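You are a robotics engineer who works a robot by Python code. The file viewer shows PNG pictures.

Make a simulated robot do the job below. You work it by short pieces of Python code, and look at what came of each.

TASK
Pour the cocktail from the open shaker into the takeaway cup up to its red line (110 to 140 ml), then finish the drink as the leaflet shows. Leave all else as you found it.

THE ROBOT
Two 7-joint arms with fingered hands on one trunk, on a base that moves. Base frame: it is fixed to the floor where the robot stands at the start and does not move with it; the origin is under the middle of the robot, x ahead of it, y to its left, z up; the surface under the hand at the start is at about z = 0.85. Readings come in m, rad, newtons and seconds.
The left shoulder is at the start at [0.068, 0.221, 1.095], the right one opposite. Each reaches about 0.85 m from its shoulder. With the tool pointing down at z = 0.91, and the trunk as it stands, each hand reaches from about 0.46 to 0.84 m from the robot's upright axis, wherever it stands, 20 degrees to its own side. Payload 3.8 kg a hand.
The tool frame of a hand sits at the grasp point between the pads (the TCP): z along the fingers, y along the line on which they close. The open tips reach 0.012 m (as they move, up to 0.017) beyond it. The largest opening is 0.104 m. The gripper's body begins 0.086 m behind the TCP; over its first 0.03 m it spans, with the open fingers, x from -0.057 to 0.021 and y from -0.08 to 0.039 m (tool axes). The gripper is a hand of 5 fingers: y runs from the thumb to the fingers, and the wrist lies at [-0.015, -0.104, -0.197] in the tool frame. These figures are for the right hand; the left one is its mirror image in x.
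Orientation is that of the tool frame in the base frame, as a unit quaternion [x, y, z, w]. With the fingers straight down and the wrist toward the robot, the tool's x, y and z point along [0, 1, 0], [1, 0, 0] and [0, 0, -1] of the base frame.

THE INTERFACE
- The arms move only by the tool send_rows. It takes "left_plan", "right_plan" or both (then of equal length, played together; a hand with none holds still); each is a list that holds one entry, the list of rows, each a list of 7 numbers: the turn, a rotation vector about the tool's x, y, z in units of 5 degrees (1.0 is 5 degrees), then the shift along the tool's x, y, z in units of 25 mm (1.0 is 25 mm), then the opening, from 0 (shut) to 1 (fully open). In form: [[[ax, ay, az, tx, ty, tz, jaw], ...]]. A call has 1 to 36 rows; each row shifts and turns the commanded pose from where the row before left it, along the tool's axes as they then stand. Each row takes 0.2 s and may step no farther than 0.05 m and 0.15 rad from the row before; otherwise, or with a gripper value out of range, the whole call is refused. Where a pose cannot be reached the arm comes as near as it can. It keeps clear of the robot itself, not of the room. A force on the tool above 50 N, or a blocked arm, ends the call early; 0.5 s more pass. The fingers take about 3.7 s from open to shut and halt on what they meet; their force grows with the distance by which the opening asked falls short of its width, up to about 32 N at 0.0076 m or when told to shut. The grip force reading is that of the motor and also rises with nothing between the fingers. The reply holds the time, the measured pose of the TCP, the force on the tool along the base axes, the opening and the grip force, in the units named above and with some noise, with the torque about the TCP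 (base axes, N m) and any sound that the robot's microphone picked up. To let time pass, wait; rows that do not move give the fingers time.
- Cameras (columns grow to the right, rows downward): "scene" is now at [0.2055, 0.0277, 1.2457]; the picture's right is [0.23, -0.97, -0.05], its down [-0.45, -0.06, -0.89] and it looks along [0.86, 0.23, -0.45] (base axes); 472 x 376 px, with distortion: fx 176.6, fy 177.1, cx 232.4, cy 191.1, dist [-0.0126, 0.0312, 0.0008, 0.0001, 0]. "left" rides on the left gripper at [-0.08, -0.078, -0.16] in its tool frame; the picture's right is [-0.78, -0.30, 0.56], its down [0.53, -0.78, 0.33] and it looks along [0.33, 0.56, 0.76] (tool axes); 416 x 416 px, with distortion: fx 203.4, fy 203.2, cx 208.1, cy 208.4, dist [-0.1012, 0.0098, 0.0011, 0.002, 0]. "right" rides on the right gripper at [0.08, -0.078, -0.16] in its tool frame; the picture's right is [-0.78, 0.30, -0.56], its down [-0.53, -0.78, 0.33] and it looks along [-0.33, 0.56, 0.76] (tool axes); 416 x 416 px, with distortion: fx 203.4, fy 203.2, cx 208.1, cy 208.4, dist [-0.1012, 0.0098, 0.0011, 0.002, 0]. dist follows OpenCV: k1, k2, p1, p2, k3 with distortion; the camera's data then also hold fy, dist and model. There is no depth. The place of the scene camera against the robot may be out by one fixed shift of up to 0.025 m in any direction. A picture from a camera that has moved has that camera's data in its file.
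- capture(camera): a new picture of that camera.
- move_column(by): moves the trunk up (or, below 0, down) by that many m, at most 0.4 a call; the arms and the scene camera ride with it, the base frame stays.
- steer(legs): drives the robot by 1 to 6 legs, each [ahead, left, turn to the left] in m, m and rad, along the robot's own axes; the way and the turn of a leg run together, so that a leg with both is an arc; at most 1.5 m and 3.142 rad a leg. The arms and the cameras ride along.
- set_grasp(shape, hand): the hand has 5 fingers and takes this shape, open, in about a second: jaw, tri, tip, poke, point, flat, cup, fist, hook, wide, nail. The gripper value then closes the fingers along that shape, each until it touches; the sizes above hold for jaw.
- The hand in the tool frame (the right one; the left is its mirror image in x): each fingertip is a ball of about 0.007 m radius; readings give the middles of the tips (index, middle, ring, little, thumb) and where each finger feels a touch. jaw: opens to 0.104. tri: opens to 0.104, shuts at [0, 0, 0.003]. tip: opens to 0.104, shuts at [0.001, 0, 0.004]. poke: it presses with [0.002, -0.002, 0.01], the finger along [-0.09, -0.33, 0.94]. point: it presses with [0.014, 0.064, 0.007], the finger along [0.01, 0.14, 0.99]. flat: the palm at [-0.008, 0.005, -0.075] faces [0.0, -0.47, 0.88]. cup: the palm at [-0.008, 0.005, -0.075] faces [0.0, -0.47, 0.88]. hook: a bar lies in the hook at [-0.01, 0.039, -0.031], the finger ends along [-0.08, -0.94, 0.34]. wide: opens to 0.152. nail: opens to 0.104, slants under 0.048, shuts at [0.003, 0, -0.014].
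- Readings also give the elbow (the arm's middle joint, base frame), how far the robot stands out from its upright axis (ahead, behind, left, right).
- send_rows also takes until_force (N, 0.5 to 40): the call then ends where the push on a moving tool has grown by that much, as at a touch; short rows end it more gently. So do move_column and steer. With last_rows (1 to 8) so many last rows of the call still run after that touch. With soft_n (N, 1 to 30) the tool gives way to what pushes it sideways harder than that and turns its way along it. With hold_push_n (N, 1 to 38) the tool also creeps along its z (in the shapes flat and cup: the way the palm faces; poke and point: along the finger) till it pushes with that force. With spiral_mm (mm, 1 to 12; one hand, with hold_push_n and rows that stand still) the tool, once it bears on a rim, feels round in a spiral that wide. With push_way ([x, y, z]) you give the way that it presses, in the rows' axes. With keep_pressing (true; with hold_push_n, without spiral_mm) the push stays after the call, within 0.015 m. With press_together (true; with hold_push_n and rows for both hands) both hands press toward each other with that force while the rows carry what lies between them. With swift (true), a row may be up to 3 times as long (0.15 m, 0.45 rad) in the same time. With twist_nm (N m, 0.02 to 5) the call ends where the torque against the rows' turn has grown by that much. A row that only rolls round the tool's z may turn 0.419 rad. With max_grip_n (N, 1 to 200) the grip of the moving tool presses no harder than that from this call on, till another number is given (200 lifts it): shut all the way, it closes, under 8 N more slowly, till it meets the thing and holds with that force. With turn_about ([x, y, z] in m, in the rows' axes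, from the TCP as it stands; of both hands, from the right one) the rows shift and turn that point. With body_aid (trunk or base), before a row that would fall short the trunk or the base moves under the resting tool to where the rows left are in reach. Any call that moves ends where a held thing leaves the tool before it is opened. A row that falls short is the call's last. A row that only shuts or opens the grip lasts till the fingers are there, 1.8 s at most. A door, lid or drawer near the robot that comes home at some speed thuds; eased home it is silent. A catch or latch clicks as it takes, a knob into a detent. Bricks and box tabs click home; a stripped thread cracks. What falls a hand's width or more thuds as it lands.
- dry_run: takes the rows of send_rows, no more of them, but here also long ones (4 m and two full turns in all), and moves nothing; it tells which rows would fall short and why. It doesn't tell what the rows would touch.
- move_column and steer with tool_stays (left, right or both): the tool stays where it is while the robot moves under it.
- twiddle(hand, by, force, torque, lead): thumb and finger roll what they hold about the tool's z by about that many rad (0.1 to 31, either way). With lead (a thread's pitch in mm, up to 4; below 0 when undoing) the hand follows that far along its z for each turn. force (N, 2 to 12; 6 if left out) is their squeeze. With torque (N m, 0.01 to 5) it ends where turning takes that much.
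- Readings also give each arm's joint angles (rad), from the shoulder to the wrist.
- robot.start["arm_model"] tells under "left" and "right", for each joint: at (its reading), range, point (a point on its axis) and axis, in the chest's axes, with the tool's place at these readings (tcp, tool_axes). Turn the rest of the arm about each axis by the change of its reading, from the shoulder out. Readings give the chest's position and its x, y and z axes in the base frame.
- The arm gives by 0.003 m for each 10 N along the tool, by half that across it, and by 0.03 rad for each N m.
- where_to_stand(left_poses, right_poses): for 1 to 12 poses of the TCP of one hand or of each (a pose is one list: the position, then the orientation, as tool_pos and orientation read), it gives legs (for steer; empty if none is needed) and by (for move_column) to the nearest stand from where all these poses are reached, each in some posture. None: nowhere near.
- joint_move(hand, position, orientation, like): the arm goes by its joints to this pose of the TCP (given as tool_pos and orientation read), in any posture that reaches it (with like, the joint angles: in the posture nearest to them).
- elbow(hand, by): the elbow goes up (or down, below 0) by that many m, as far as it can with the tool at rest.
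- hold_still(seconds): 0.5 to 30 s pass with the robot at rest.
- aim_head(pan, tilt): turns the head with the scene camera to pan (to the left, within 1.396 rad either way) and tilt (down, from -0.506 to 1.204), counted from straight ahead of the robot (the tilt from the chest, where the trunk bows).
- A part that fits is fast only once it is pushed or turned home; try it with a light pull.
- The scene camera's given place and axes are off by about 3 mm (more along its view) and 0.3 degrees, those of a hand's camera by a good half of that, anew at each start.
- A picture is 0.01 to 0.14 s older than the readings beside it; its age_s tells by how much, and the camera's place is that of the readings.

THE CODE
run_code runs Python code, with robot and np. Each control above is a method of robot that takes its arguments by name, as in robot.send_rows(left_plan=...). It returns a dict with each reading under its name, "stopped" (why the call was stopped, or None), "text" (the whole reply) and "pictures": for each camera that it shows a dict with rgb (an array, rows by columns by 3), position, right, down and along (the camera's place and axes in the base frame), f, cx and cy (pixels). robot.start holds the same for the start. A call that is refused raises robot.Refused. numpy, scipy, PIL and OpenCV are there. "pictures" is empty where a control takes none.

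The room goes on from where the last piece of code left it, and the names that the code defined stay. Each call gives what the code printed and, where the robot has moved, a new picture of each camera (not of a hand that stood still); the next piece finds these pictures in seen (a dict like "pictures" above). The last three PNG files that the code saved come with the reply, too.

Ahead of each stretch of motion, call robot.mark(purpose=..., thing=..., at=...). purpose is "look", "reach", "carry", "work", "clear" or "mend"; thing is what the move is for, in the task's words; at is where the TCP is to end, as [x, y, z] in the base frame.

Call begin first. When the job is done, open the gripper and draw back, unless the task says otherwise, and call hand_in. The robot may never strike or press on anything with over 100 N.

Request:
begin()

```text
The code runs in /workdir/runs/start0.
time: 0.0
left_tool_pos: [0.4352, 0.4143, 1.0039]
left_orientation: [0.707, 0.707, 0.0, 0.0]
left_force: [0.4, 0.7, 0.6]
left_wrist_torque: [0.03, -0.03, 0.0]
left_width: 0.1037
left_finger_force: 0.0
left_shape: jaw
left_fingertips: [[-0.0062, 0.0582, 0.003], [0.0106, 0.058, 0.0036], [0.0276, 0.0602, -0.0002], [0.043, 0.0564, -0.0187], [-0.0001, -0.059, 0.0024]]
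left_joint angles: [0.461, 0.902, 0.511, 2.14, 1.051, -1.908, 0.178]
left_elbow: [0.1372, 0.4619, 0.9369]
right_tool_pos: [0.5476, -0.015, 1.0692]
right_orientation: [0.707, 0.708, 0.0, 0.0]
right_force: [-0.1, -0.2, 0.0]
right_wrist_torque: [0.01, -0.01, -0.02]
right_width: 0.1036
right_finger_force: 0.0
right_shape: jaw
right_fingertips: [[0.0058, 0.0573, 0.0032], [-0.0108, 0.0587, 0.0038], [-0.0278, 0.0587, 0.0008], [-0.043, 0.0572, -0.0194], [0.0003, -0.0584, 0.0022]]
right_joint angles: [1.841, 0.401, -1.147, 1.696, -2.084, 1.784, -2.018]
right_elbow: [0.3465, -0.3115, 1.1252]
trunk travel left (down, up): [-0.178, 0.278]
robot x, y, heading: [-0.0014, -0.0014, 0.002]
stands out: [0.623, 0.316, 0.53, 0.382]
chest position: [0.0287, -0.0001, 1.1014]
chest axes: [[0.9794, 0.0, -0.2019], [0.0, 1.0, -0.0001], [0.2019, 0.0001, 0.9794]]
head pan, tilt: [0.237, 0.274]
at 0 s; pictures: scene, right, left
```

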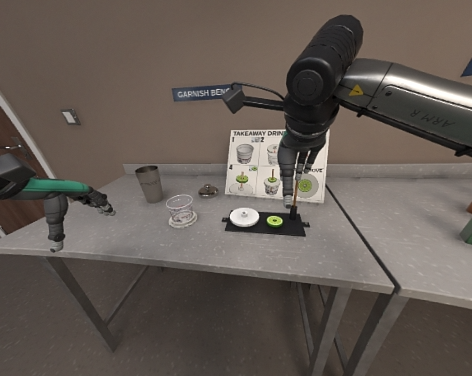

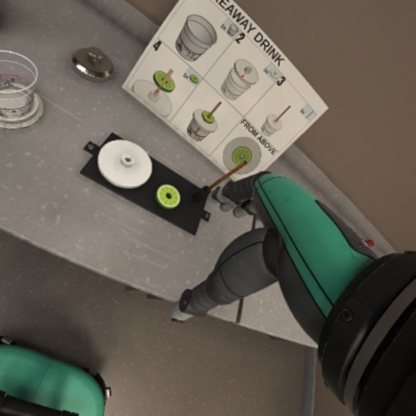

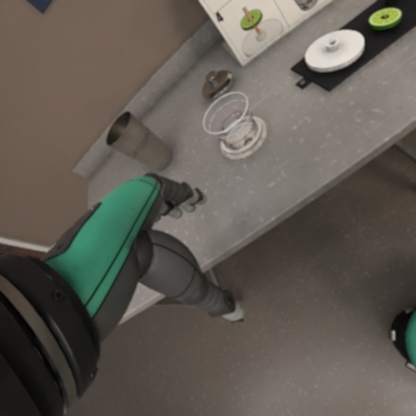

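```python
from PIL import Image
import cv2, json
print(robot.start.keys())
for k,p in robot.start['pictures'].items():
    print(k,{a:(b if a!='rgb' else b.shape) for a,b in p.items()})
print(json.dumps(robot.start['arm_model'],default=str))
def crop(p,x0,y0,x1,y1,s,name):
    im=Image.fromarray(p['rgb'] if isinstance(p,dict) else p).crop((x0,y0,x1,y1)).resize((int((x1-x0)*s),int((y1-y0)*s)),Image.BICUBIC); im.save(name)
P0=robot.start['pictures']
crop(P0['right'],110,0,340,200,5,'a.png')
crop(P0['scene'],120,110,340,250,5,'b.png')
crop(P0['left'],90,0,416,200,4,'c.png')
```

```text
dict_keys(['stopped', 'text', 'time', 'left_tool_pos', 'left_orientation', 'left_force', 'left_wrist_torque', 'left_width', 'left_finger_force', 'left_shape', 'left_fingertips', 'left_joint angles', 'left_elbow', 'right_tool_pos', 'right_orientation', 'right_force', 'right_wrist_torque', 'right_width', 'right_finger_force', 'right_shape', 'right_fingertips', 'right_joint angles', 'right_elbow', 'trunk travel left (down, up)', 'robot x, y, heading', 'stands out', 'chest position', 'chest axes', 'head pan, tilt', 'pictures', 'arm_model'])
scene {'position': array([0.2055, 0.0277, 1.2457]), 'right': array([ 0.2298, -0.9721, -0.0473]), 'down': array([-0.4519, -0.0635, -0.8898]), 'along': array([ 0.862 ,  0.2258, -0.4539]), 'f': 176.6, 'cx': 232.4, 'cy': 191.1, 'fy': 177.1, 'dist': array([-0.0126,  0.0312,  0.0008,  0.0001,  0.    ]), 'model': 'radial', 'age_s': 0.12, 'rgb': (376, 472, 3)}
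right {'position': array([0.4703, 0.0646, 1.2311]), 'right': array([ 0.296 , -0.7758,  0.5573]), 'down': array([-0.7772, -0.5347, -0.3316]), 'along': array([ 0.5552, -0.335 , -0.7612]), 'f': 203.4, 'cx': 208.1, 'cy': 208.4, 'fy': 203.2, 'dist': array([-0.1012,  0.0098,  0.0011,  0.002 ,  0.    ]), 'model': 'radial', 'age_s': 0.108, 'rgb': (416, 416, 3)}
left {'position': array([0.3573, 0.3349, 1.165 ]), 'right': array([-0.297 , -0.7752, -0.5577]), 'down': array([-0.7771,  0.5355, -0.3306]), 'along': array([ 0.5549,  0.3352, -0.7614]), 'f': 203.4, 'cx': 208.1, 'cy': 208.4, 'fy': 203.2, 'dist': array([-0.1012,  0.0098,  0.0011,  0.002 ,  0.    ]), 'model': 'radial', 'age_s': 0.113, 'rgb': (416, 416, 3)}
{"left": {"at": [0.46077, 0.90234, 0.51156, 2.13908, 1.04999, -1.90747, 0.1775], "range": [[-1.15192, 2.96706], [-0.40143, 2.56563], [-2.56563, 2.56563], [0.03491, 2.51327], [-2.86234, 2.86234], [-2.00713, 2.00713], [-3.00197, 3.00197]], "point": [[0.0396, 0.152, 0.0002], [0.0396, 0.221, 0.0002], [0.0638, 0.2898, -0.0484], [0.1382, 0.4592, -0.1402], [0.1932, 0.4661, -0.0463], [0.2748, 0.4289, 0.1579], [0.3161, 0.4289, 0.1216]], "axis": [[0.0, -1.0, -0.0001], [0.8956, 0.0, 0.4448], [-0.2757, -0.7848, 0.555], [0.7428, -0.5404, -0.3952], [-0.3658, 0.1667, -0.9156], [-0.1168, -0.9843, -0.1325], [-0.7506, 0.0001, 0.6607]], "slides": [false, false, false, false, false, false, false], "tcp": [0.4169, 0.4139, -0.0142], "tool_axes": [[0.0001, 1.0, 0.0], [0.9794, -0.0001, 0.2018], [0.2018, 0.0, -0.9794]]}, "right": {"at": [1.8415, 0.40195, -1.14668, 1.69663, -2.08427, 1.78425, -2.01778], "range": [[-1.15192, 2.96706], [-0.40143, 2.56563], [-2.56563, 2.56563], [0.03491, 2.51327], [-2.86234, 2.86234], [-2.00713, 2.00713], [-3.00197, 3.00197]], "point": [[0.0397, -0.1522, 0.0002], [0.0397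, -0.2212, 0.0002], [0.1173, -0.2555, 0.0218], [0.3055, -0.3106, 0.0867], [0.345, -0.2265, 0.1437], [0.3718, -0.03, 0.2457], [0.4131, -0.03, 0.2093]], "axis": [[0.0, -1.0, -0.0001], [0.2677, 0.0001, -0.9635], [0.8867, -0.3912, 0.2464], [-0.3991, -0.3788, 0.835], [0.1201, 0.8812, 0.4572], [-0.5958, 0.4324, -0.6768], [0.7506, 0.0001, -0.6607]], "slides": [false, false, false, false, false, false, false], "tcp": [0.5139, -0.0149, 0.0736], "tool_axes": [[-0.0001, 1.0, 0.0002], [0.9794, 0.0, 0.2018], [0.2018, 0.0002, -0.9794]]}}
at 0 s; pictures: a.png, b.png, c.png
```

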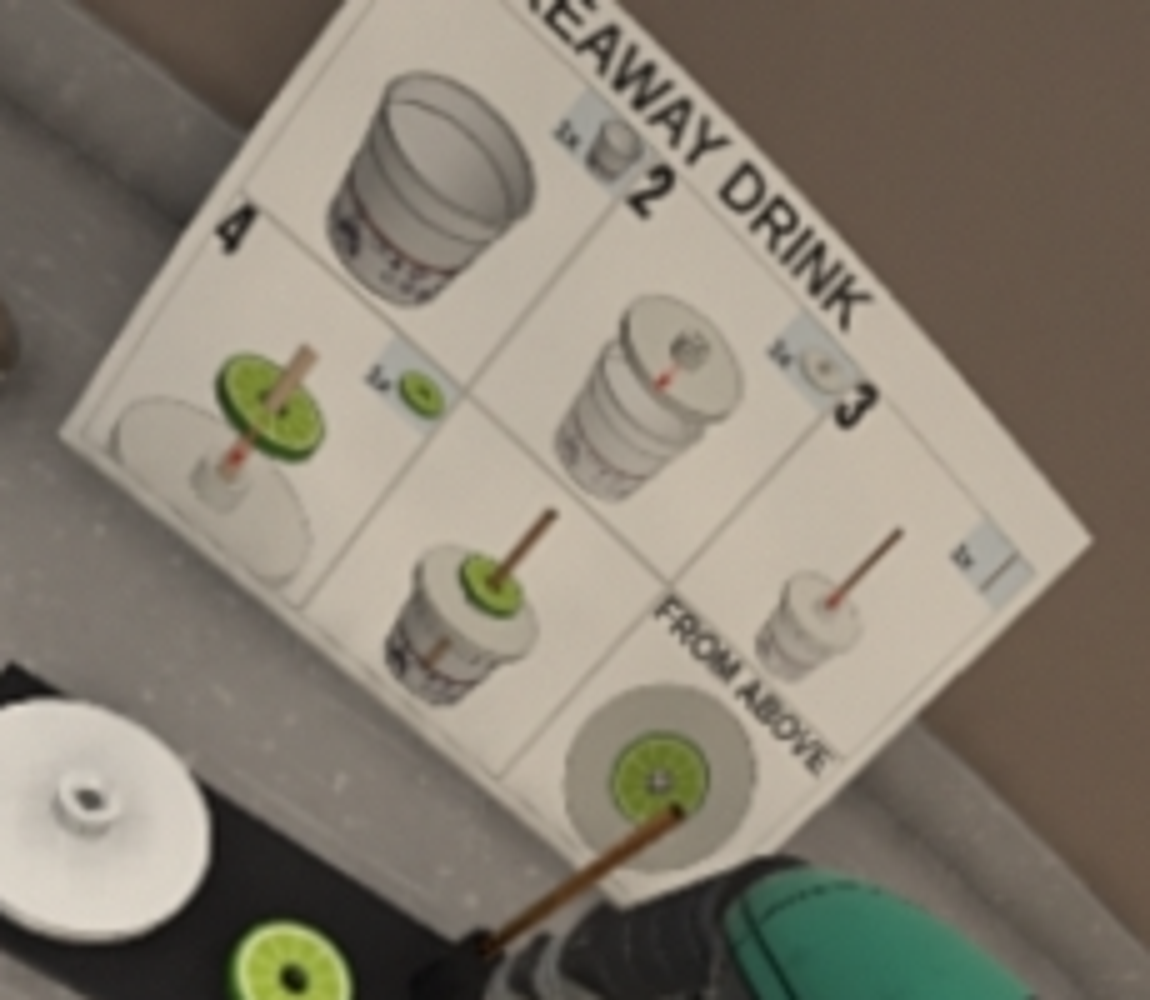

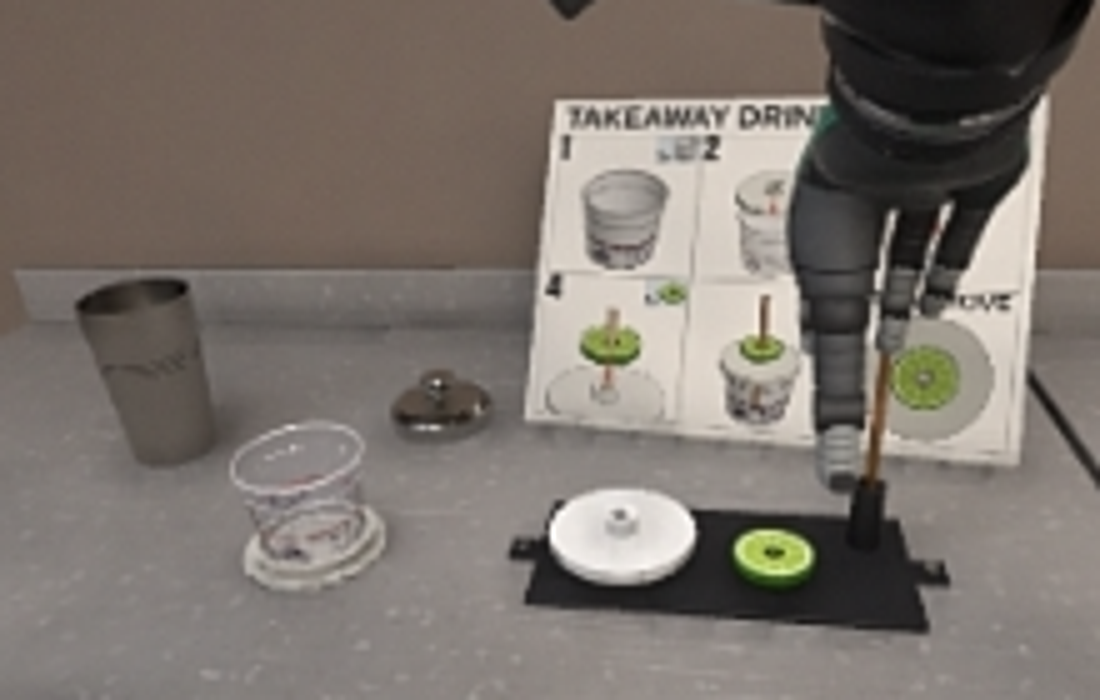

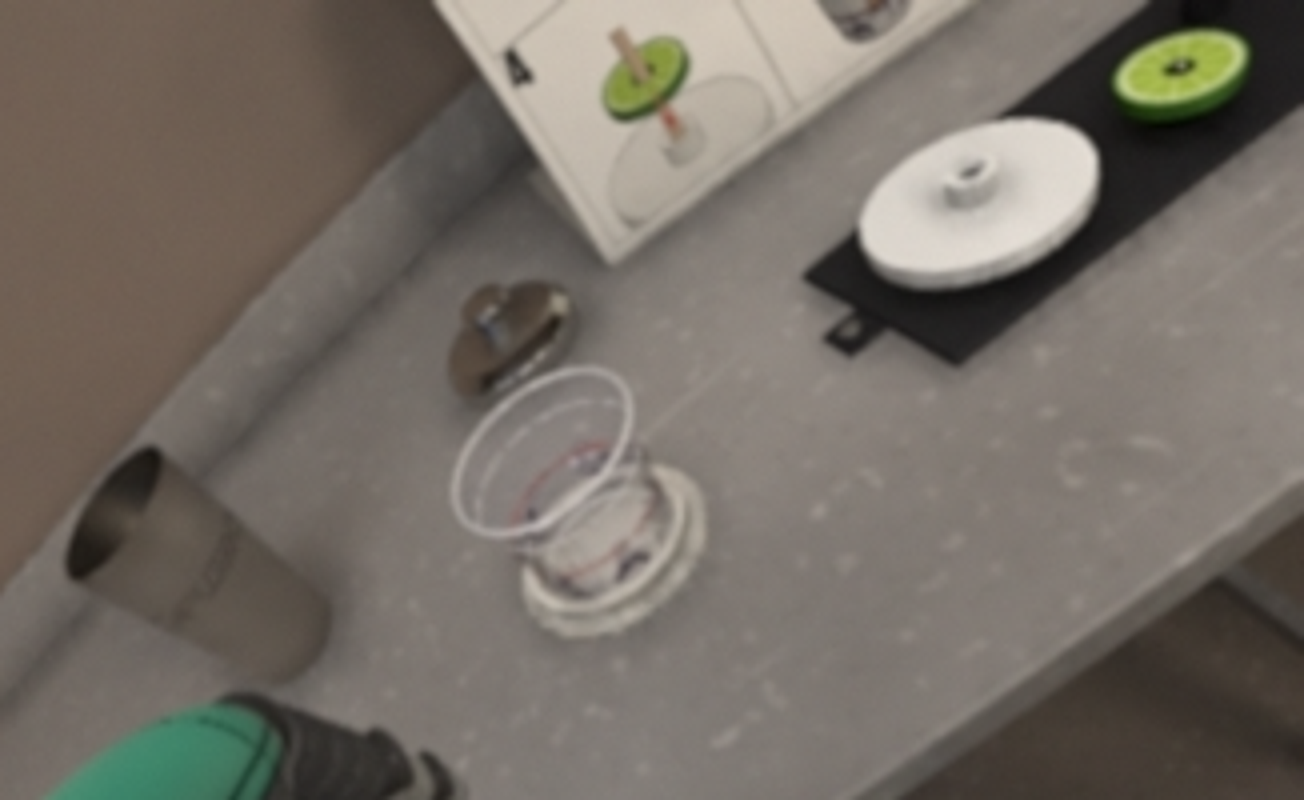

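```python
from scipy.spatial.transform import Rotation as Rot
from scipy.optimize import least_squares
from PIL import ImageDraw
def K_(p): return np.array([[p['f'],0,p['cx']],[0,p.get('fy',p['f']),p['cy']],[0,0,1.]])
def Rc(p): return np.array([p['right'],p['down'],p['along']])
def proj(p,X):
    X=np.atleast_2d(np.array(X,float)); c=(X-p['position'])@Rc(p).T
    x=c[:,0]/c[:,2]; y=c[:,1]/c[:,2]; k1,k2,p1,p2,k3=p['dist']; r2=x*x+y*y
    rad=1+k1*r2+k2*r2*r2+k3*r2**3
    xd=x*rad+2*p1*x*y+p2*(r2+2*x*x); yd=y*rad+p1*(r2+2*y*y)+2*p2*x*y
    return np.stack([p['f']*xd+p['cx'],p['fy']*yd+p['cy']],1)
def ray(p,uv):
    n=cv2.undistortPointsIter(np.array(uv,float).reshape(-1,1,2),K_(p),np.array(p['dist']),None,None,(3,100,1e-9)).reshape(-1,2)
    d=np.c_[n,np.ones(len(n))]@Rc(p); d/=np.linalg.norm(d,axis=1)[:,None]
    return d if np.ndim(uv)>1 else d[0]
def onz(p,uv,z):
    d=ray(p,uv); return p['position']+d*((z-p['position'][2])/d[...,2])[...,None]
def tri(obs):
    A=np.zeros((3,3));b=np.zeros(3)
    for p,uv in obs:
        d=ray(p,uv);M=np.eye(3)-np.outer(d,d);A+=M;b+=M@p['position']
    X=np.linalg.solve(A,b)
    return X,[np.round(proj(p,X)[0]-uv,1) for p,uv in obs]
def avg(cam,n=8):
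    ps=[robot.capture(camera=cam)['pictures'][cam] for i in range(n)]
    q=dict(ps[-1]); q['rgbf']=np.mean([p['rgb'].astype(float) for p in ps],0); q['rgb']=q['rgbf'].round().astype(np.uint8)
    for k in ['position','right','down','along']: q[k]=np.mean([p[k] for p in ps],0)
    return q
def zoom(p,x0,y0,x1,y1,s,name,curves=[],grid=10,gain=1.0,gamma=1.0):
    a=p['rgbf'] if 'rgbf' in p else p['rgb'].astype(float)
    a=np.clip((a/255*gain)**gamma*255,0,255).astype(np.uint8)
    im=Image.fromarray(a).crop((x0,y0,x1,y1)).resize((int((x1-x0)*s),int((y1-y0)*s)),Image.BICUBIC)
    d=ImageDraw.Draw(im)
    if grid:
        for x in range((x0+grid-1)//grid*grid,x1,grid):
            d.line([((x-x0+.5)*s,0),((x-x0+.5)*s,8)],fill=(255,255,0)); d.text(((x-x0+.5)*s+2,8),str(x),fill=(255,255,0))
        for y in range((y0+grid-1)//grid*grid,y1,grid):
            d.line([(0,(y-y0+.5)*s),(8,(y-y0+.5)*s)],fill=(255,255,0)); d.text((10,(y-y0+.5)*s-4),str(y),fill=(255,255,0))
    for c in curves:
        col=(0,255,255)
        if isinstance(c,tuple): c,col=c
        uv=proj(p,c)
        for u,v in uv:
            X=(u-x0+.5)*s;Y=(v-y0+.5)*s
            d.ellipse([X-1,Y-1,X+1,Y+1],fill=col)
    im.save(name); return im
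def circ(c,r,n=48,R=np.eye(3)):
    t=np.linspace(0,2*np.pi,n,endpoint=False)
    return np.array(c)+np.c_[r*np.cos(t),r*np.sin(t),0*t]@R.T
A0={c:avg(c) for c in ['scene','left','right']}
print(robot.capture(camera='scene')['text'])
zoom(A0['scene'],125,155,225,235,11,'a.png')
zoom(A0['left'],95,60,275,180,7,'b.png')
zoom(A0['right'],0,35,130,145,8,'c.png')
```

```text
taken
at 0 s; pictures: a.png, b.png, c.png
```

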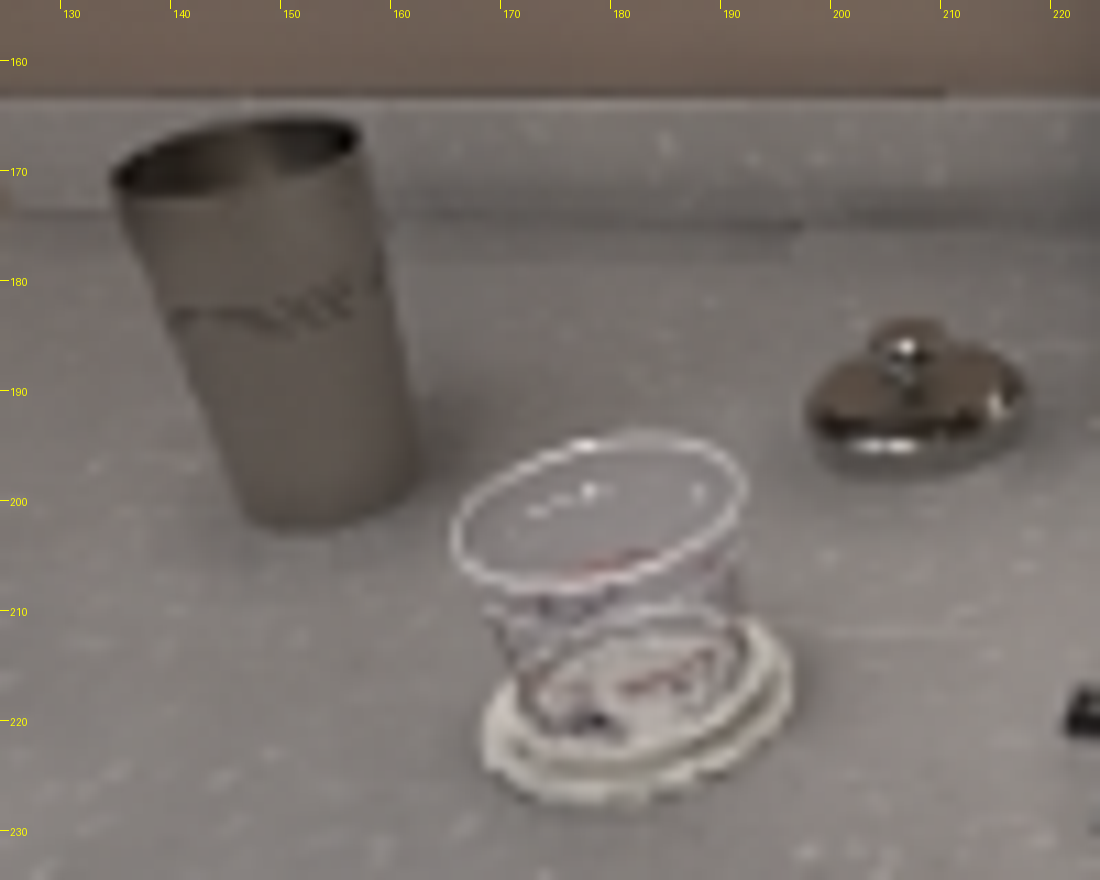

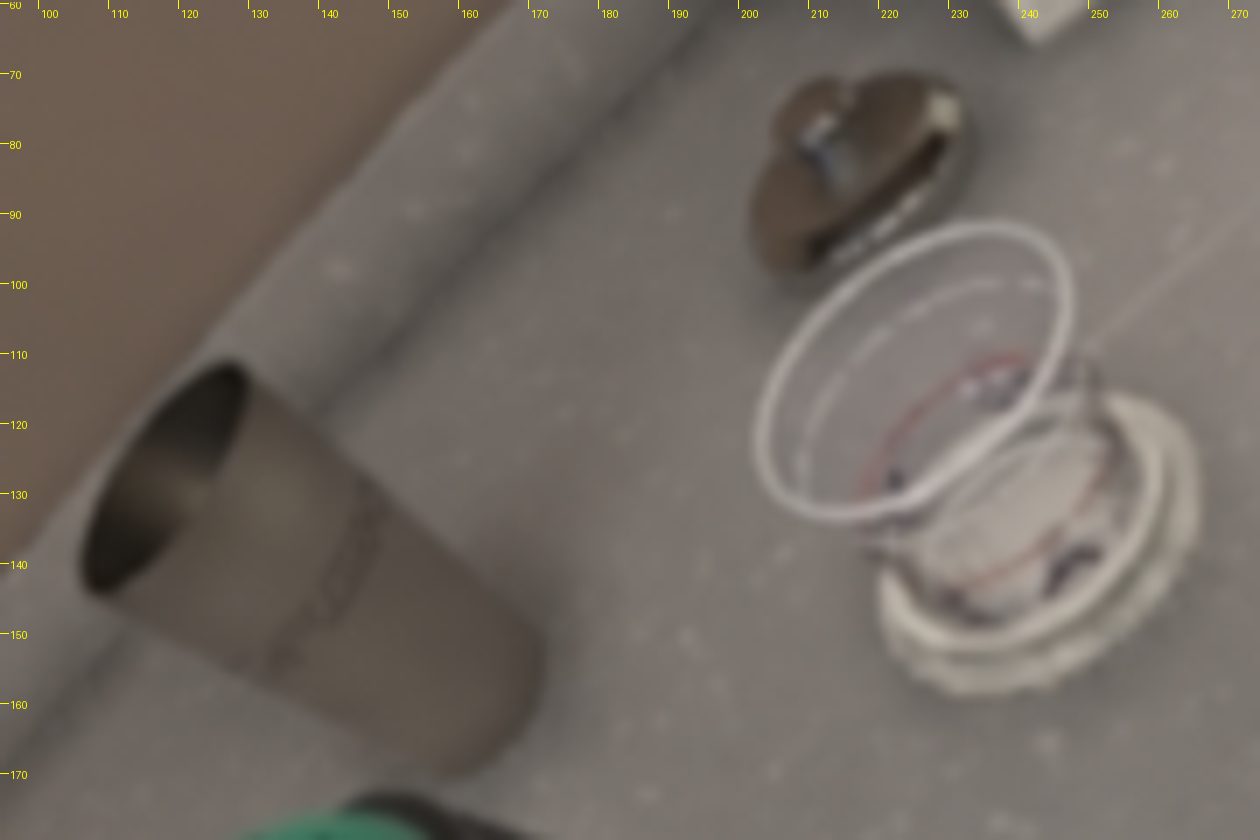

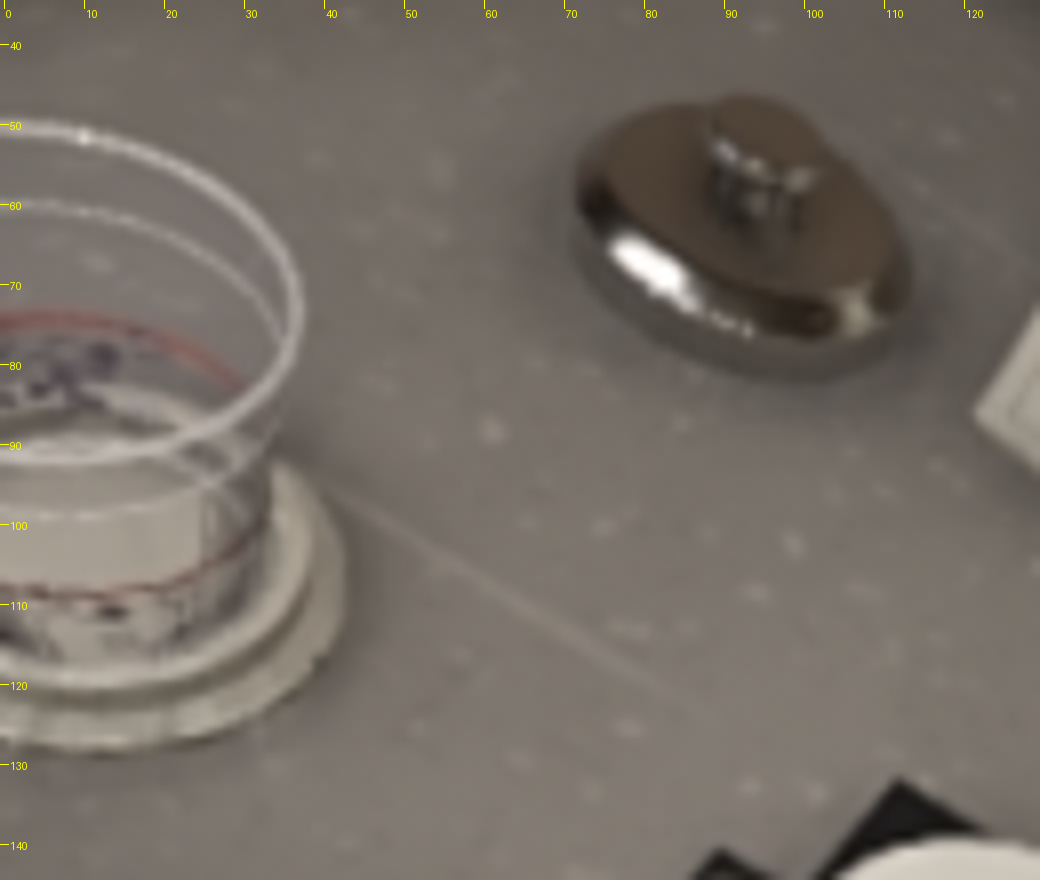

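```python
zoom(A0['scene'],215,165,315,245,11,'a.png')
zoom(A0['left'],286,0,416,100,9,'b.png')
zoom(A0['right'],75,125,255,240,7,'c.png')
```

```text
at 0 s; pictures: a.png, b.png, c.png
```

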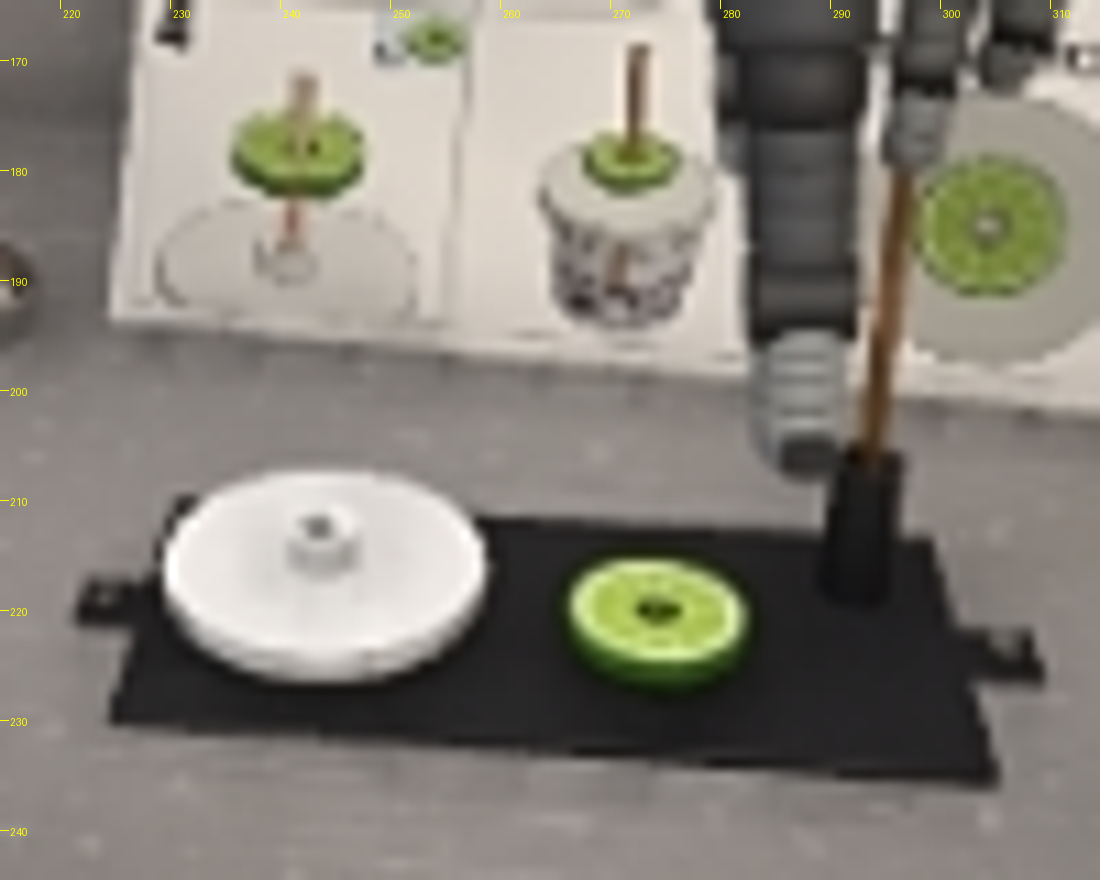

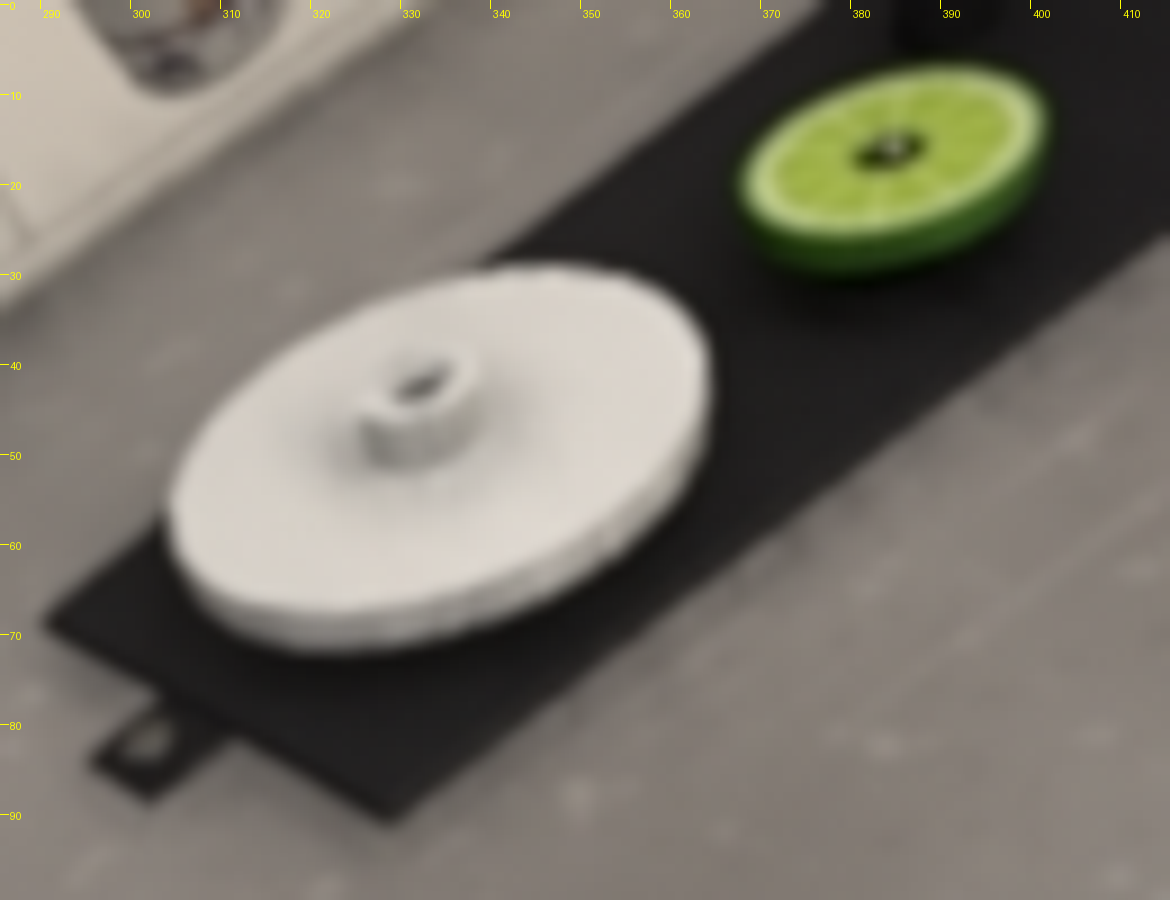

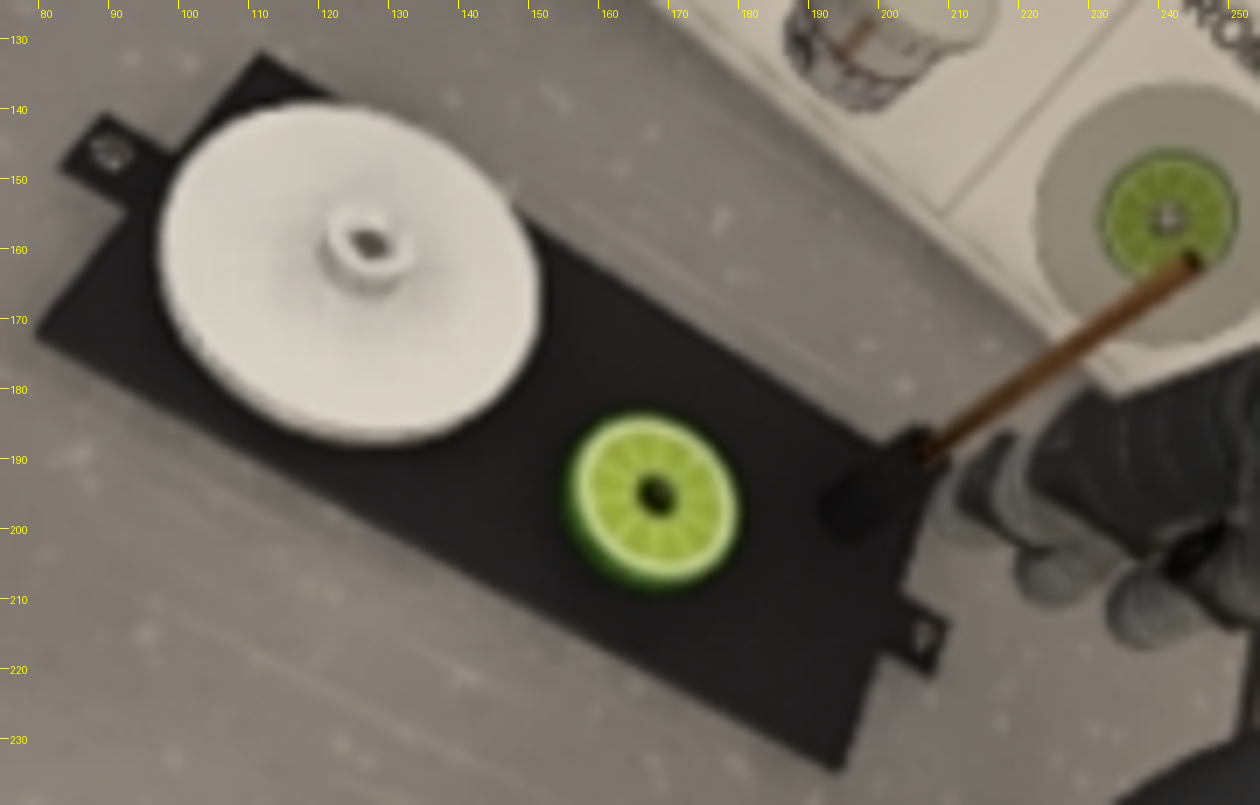

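```python
def Z(x0,y0,s): return lambda X,Y: np.array([x0+X/s-.5,y0+Y/s-.5])
zs=Z(215,165,11); zl=Z(286,0,9); zr=Z(75,125,7)
zs0=Z(125,155,11); zl0=Z(95,60,7); zr0=Z(0,35,8)
S,L,R_=A0['scene'],A0['left'],A0['right']
pts={'lidhole':(zs(318,526),zl(422,385),zr(369,243)),
'limehole':(zs(657,609),zl(889,152),zr(656,496)),
'trayFL':(zs(108,723),zl(390,827),zr(33,336)),
'trayBL':(zs(180,494),zl(40,622),zr(261,50)),
'screwL':(zs(105,598),zl(150,740),zr(112,153)),
'leafBL':(zs(108,322),zl0(1037,46),zr0(974,413)),
}
for k,(a,b,c) in pts.items():
    X,e=tri([(L,b),(R_,c)]); print(k,X.round(4),e,'scene err',(proj(S,X)[0]-a).round(1), tri([(S,a),(L,b),(R_,c)])[0].round(4))
def f(x):
    s=dict(S); s['position']=S['position']+x[:3]
    out=[]
    for k,(a,b,c) in pts.items():
        X,e=tri([(L,b),(R_,c)]); out+=list(proj(s,X)[0]-a)
    return out
r=least_squares(f,np.zeros(3)); print(r.x,r.fun.round(1))
```

```text
lidhole [0.7063 0.1078 0.8911] [array([0.3, 0.1]), array([ 0. , -0.3])] scene err [4.6 3.2] [0.6967 0.1146 0.904 ]
limehole [0.6983 0.0033 0.8774] [array([0.2, 0.1]), array([ 0. , -0.1])] scene err [4.6 3.4] [0.6887 0.0133 0.8915]
trayFL [0.6489 0.1651 0.8511] [array([0.2, 0.1]), array([ 0. , -0.2])] scene err [4.2 3.3] [0.6422 0.1699 0.8639]
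trayBL [0.7681 0.1729 0.8543] [array([0.1, 0.1]), array([ 0. , -0.1])] scene err [3.2 3.3] [0.7581 0.1768 0.8679]
screwL [0.7069 0.1818 0.8563] [array([0.4, 0.2]), array([ 0. , -0.5])] scene err [3.9 2.5] [0.6987 0.1861 0.8679]
leafBL [0.8993 0.2339 0.8562] [array([-0.1, -0. ]), array([-0. ,  0.1])] scene err [3.2 1.6] [0.8861 0.2369 0.8672]
[-0.00666104 -0.01606305 -0.00648499] [ 0.3  0.1 -0.2  0.1  0.  -0.  -0.4  0.6  0.1 -0.4  0.2 -0.5]
at 0 s; pictures: none, as the robot has not moved
```

```python
SOFF=r.x.copy()
def fixS(p):
    q=dict(p); q['position']=p['position']+SOFF; return q
S=fixS(A0['scene'])
def fitcirc(obs,x0,fix={}):
    # obs: list of (pic, uv list); x0=[x,y,z,r]
    idx=[i for i in range(4) if i not in fix]
    def full(v):
        x=np.zeros(4); x[idx]=v
        for i in fix: x[i]=fix[i]
        return x
    def f(v):
        x=full(v); out=[]
        C=circ(x[:3],x[3],720)
        for p,uvs in obs:
            q=proj(p,C)
            for uv in uvs:
                d=np.linalg.norm(q-uv,axis=1); i=d.argmin()
                t=q[(i+1)%720]-q[i-1]; t/=np.linalg.norm(t); e=uv-q[i]
                out.append(e[0]*t[1]-e[1]*t[0])
        return np.array(out)
    r=least_squares(f,np.array(x0)[idx],diff_step=1e-4,x_scale=1e-3)
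    return full(r.x).round(4),np.abs(r.fun).mean().round(2)
def M(z,l): return [z(*a) for a in l]
cuprim=fitcirc([(S,M(zs0,[(455,545),(500,477),(585,444),(650,434),(720,451),(743,487),(700,544),(620,576),(530,587),(475,575)])),
 (L,M(zl0,[(760,440),(790,355),(870,272),(985,227),(1050,250),(1067,305),(1035,390),(910,498),(835,514),(780,493)])),
 (R_,M(zr0,[(10,128),(84,135),(200,178),(275,248),(297,310),(260,392),(170,443),(50,459)]))],[0.67,0.33,0.93,0.045])
print('cuprim',cuprim)
red=fitcirc([(L,M(zl0,[(865,490),(900,425),(960,373),(1015,356),(1090,497),(1030,560),(960,590)])),
 (R_,M(zr0,[(10,322),(70,317),(170,338),(235,380),(240,548),(170,582),(90,595),(10,587)]))],[0.67,0.33,0.89,0.04])
print('red',red)
shrim=fitcirc([(S,M(zs0,[(110,180),(160,143),(230,123),(300,117),(360,135),(320,165),(240,190),(160,198)])),
 (L,M(zl0,[(80,570),(100,490),(160,408),(228,359),(250,385),(225,470),(160,555),(100,597)]))],[0.75,0.5,1.0,0.04])
print('shrim',shrim)
lidtop=fitcirc([(L,M(zl,[(168,510),(220,405),(350,312),(540,262),(660,285),(710,375),(660,470),(500,573),(330,610),(210,582)])),
 (R_,M(zr,[(158,250),(200,145),(310,102),(440,137),(520,215),(541,290),(500,390),(390,436),(270,398),(195,330)]))],[0.706,0.108,0.88,0.045])
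print('lid',lidtop)
limetop=fitcirc([(L,M(zl,[(742,185),(800,113),(940,64),(1020,80),(1044,125),(980,195),(850,234),(770,222)])),
 (R_,M(zr,[(573,480),(595,432),(640,415),(705,447),(738,515),(715,565),(670,580),(600,546)]))],[0.698,0.003,0.877,0.025])
print('lime',limetop)
print('holder top',tri([(S,zs(870,460)),(R_,zr(922,455))]))
print('holder base',onz(R_,zr(848,510),0.853),onz(S,zs(857,590),0.853))
```

```text
cuprim (array([0.687 , 0.3393, 0.9304, 0.046 ]), np.float64(0.34))
red (array([0.6869, 0.3381, 0.8879, 0.0404]), np.float64(0.34))
shrim (array([0.7793, 0.534 , 0.9637, 0.1539]), np.float64(3.13))
lid (array([0.7074, 0.1077, 0.8805, 0.0521]), np.float64(0.2))
lime (array([0.6986, 0.0029, 0.8776, 0.0263]), np.float64(0.19))
holder top (array([ 0.74541375, -0.05840542,  0.90778277]), [array([-0.2,  0.1]), array([0.4, 0.1])])
holder base [ 0.7520927  -0.06105536  0.853     ] [ 0.75418932 -0.06134261  0.853     ]
at 0 s; pictures: none, as the robot has not moved
```

```python
X,e=tri([(S,zs0(236,158)),(L,zl0(166,478))]);print(X,e)
shrim=fitcirc([(S,M(zs0,[(110,180),(160,143),(230,123),(300,117),(360,135),(320,165),(240,190),(160,198)])),
 (L,M(zl0,[(80,570),(100,490),(160,408),(228,359),(250,385),(225,470),(160,555),(100,597)]))],list(X)+[0.04])
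print(shrim)
shb=fitcirc([(S,M(zs0,[(250,523),(300,533),(360,520),(410,492)])),(L,M(zl0,[(545,665),(525,730),(490,765),(450,775)]))],[X[0],X[1],0.85,0.033],fix={2:0.85})
print(shb)
c=shrim[0]
cur=[circ(c[:3],c[3]),circ([c[0],c[1],.85],.034),circ(cuprim[0][:3],.046),circ([.687,.339,.85],.055),circ([.687,.339,.865],.045)]
zoom(S,125,155,225,235,11,'a.png',cur)
zoom(L,95,60,275,180,7,'b.png',cur)
zoom(R_,0,0,130,145,7,'c.png',cur)
d=ray(R_,zr(1192,262));
for x in [.745,.75,.753]: print(R_['position']+d*(x-R_['position'][0])/d[0])
```

```text
[0.79946334 0.54056375 1.00327878] [array([-0. , -0.3]), array([0.5, 0.4])]
(array([0.8063, 0.5441, 1.0032, 0.045 ]), np.float64(0.35))
(array([0.8097, 0.5469, 0.85  , 0.032 ]), np.float64(0.43))
[ 0.745      -0.05826924  1.02780291]
[ 0.75       -0.06050566  1.02410257]
[ 0.753      -0.06184752  1.02188236]
at 0 s; pictures: a.png, b.png, c.png
```

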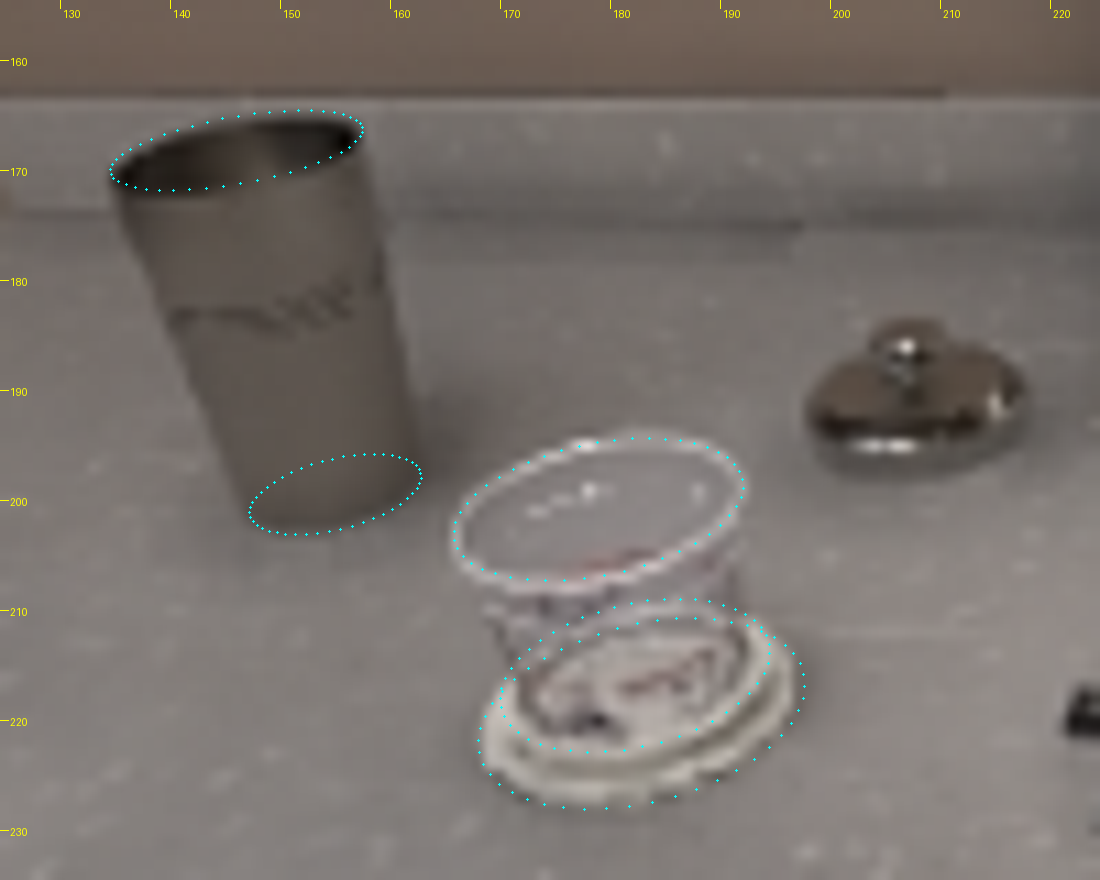

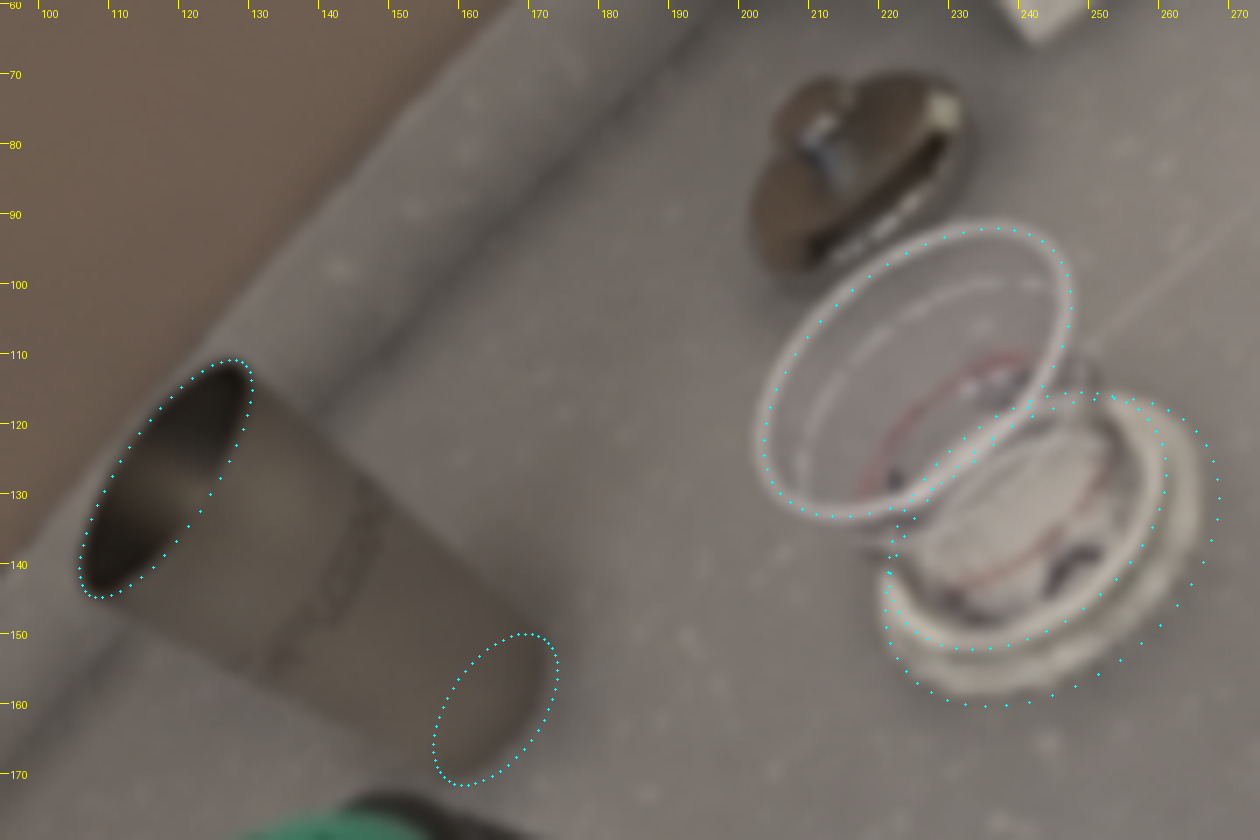

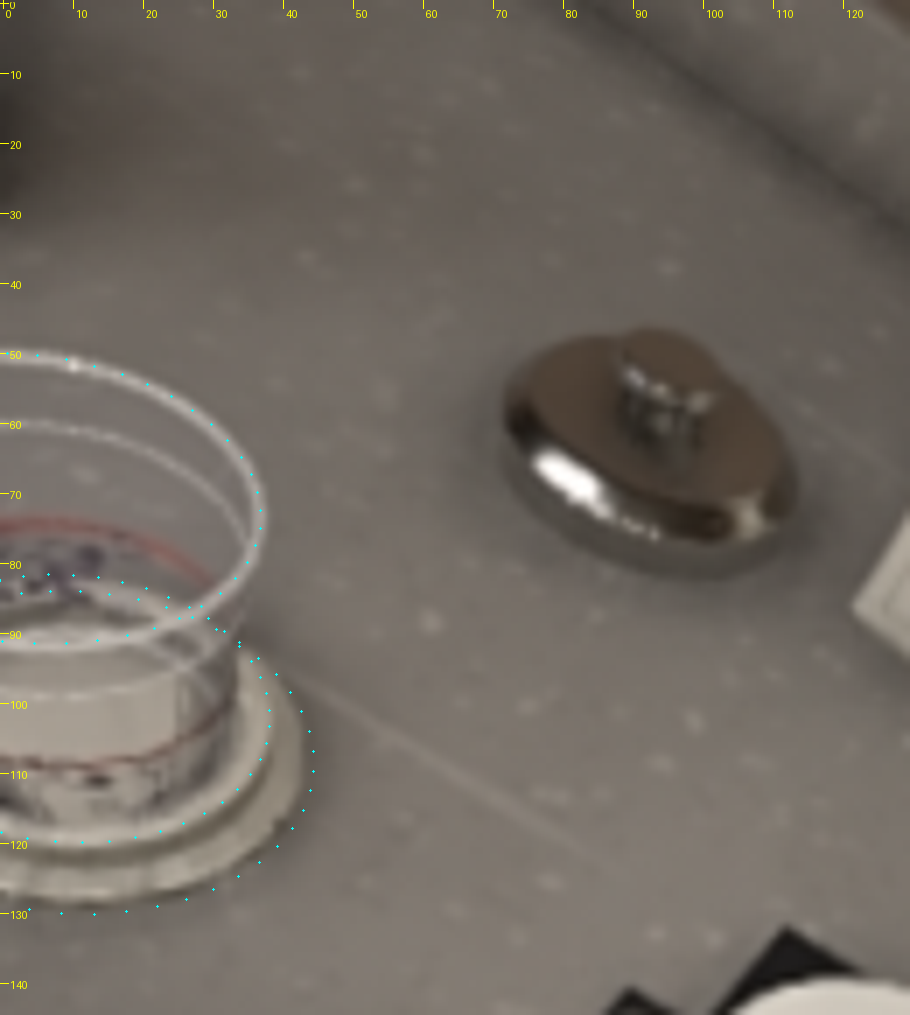

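```python
zoom(S,0,0,472,376,2.7,'a.png',grid=20,gamma=0.8)
for uv in [(20,249),(200,264),(392,287),(126,175),(200,175),(325,177)]: print(uv,onz(S,uv,.85).round(3))
for uv in [(112,351),(330,322)]: print(uv,onz(S,uv,0).round(3))
print('leaf TR',tri([(S,(329.5,129)),(R_,(328,107.5))]))
print('leaf BR',tri([(S,(323.5,202.5)),(R_,zr(1115,400))]))
print('cap',tri([(L,zl0(812,108)),(R_,zr0(765,135))]))
AM=robot.start['arm_model']
def fk(hand,q):
    m=AM[hand]; R=np.eye(3); t=np.zeros(3); P=[]
    for i in range(7):
        p=np.array(m['point'][i]); a=np.array(m['axis'][i]); a/=np.linalg.norm(a)
        P.append(R@p+t)
        Ri=Rot.from_rotvec(a*(q[i]-m['at'][i])).as_matrix()
        t=R@(p-Ri@p)+t; R=R@Ri
    return R@np.array(m['tcp'])+t, R@np.array(m['tool_axes']).T, np.array(P)
st=robot.start
Cp=np.array(st['chest position']); Cr=np.array(st['chest axes']).T
for h in ['left','right']:
    p,R,P=fk(h,st[h+'_joint angles']); print(h,(Cr@p+Cp).round(4),(Cr@R).round(3),(P@Cr.T+Cp).round(3), ((P-p)@R).round(3)[-2:])
```

```text
(20, 249) [0.462 0.773 0.85 ]
(200, 264) [0.503 0.193 0.85 ]
(392, 287) [ 0.532 -0.257  0.85 ]
(126, 175) [1.064 0.936 0.85 ]
(200, 175) [1.119 0.45  0.85 ]
(325, 177) [ 1.172 -0.255  0.85 ]
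(112, 351) [0.524 0.851 0.   ]
(330, 322) [ 0.921 -0.374  0.   ]
leaf TR (array([ 1.02617742, -0.19486938,  1.11792497]), [array([-0. ,  0.1]), array([ 0.2, -0.1])])
leaf BR (array([ 0.92011495, -0.18523408,  0.82318447]), [array([-4.3,  1.7]), array([5.7, 1.4])])
cap (array([0.89381473, 0.31339092, 0.89833099]), [array([0.2, 0.1]), array([ 0. , -0.2])])
left [0.434  0.4132 1.0032] [[ 0.001  1.    -0.001]
 [ 1.    -0.001 -0.001]
 [-0.001 -0.001 -1.   ]] [[0.068 0.152 1.094]
 [0.068 0.221 1.094]
 [0.081 0.29  1.041]
 [0.136 0.459 0.936]
 [0.209 0.466 1.017]
 [0.33  0.428 1.2  ]
 [0.363 0.428 1.157]] [[ 0.015 -0.104 -0.197]
 [ 0.015 -0.071 -0.153]]
right [ 0.5468 -0.0146  1.0693] [[-0.001  1.    -0.001]
 [ 1.     0.001 -0.   ]
 [ 0.    -0.001 -1.   ]] [[ 0.068 -0.152  1.094]
 [ 0.068 -0.221  1.094]
 [ 0.148 -0.256  1.099]
 [ 0.346 -0.31   1.125]
 [ 0.396 -0.226  1.172]
 [ 0.443 -0.03   1.267]
 [ 0.476 -0.03   1.223]] [[-0.015 -0.104 -0.197]
 [-0.015 -0.071 -0.153]]
at 0 s; pictures: a.png
```

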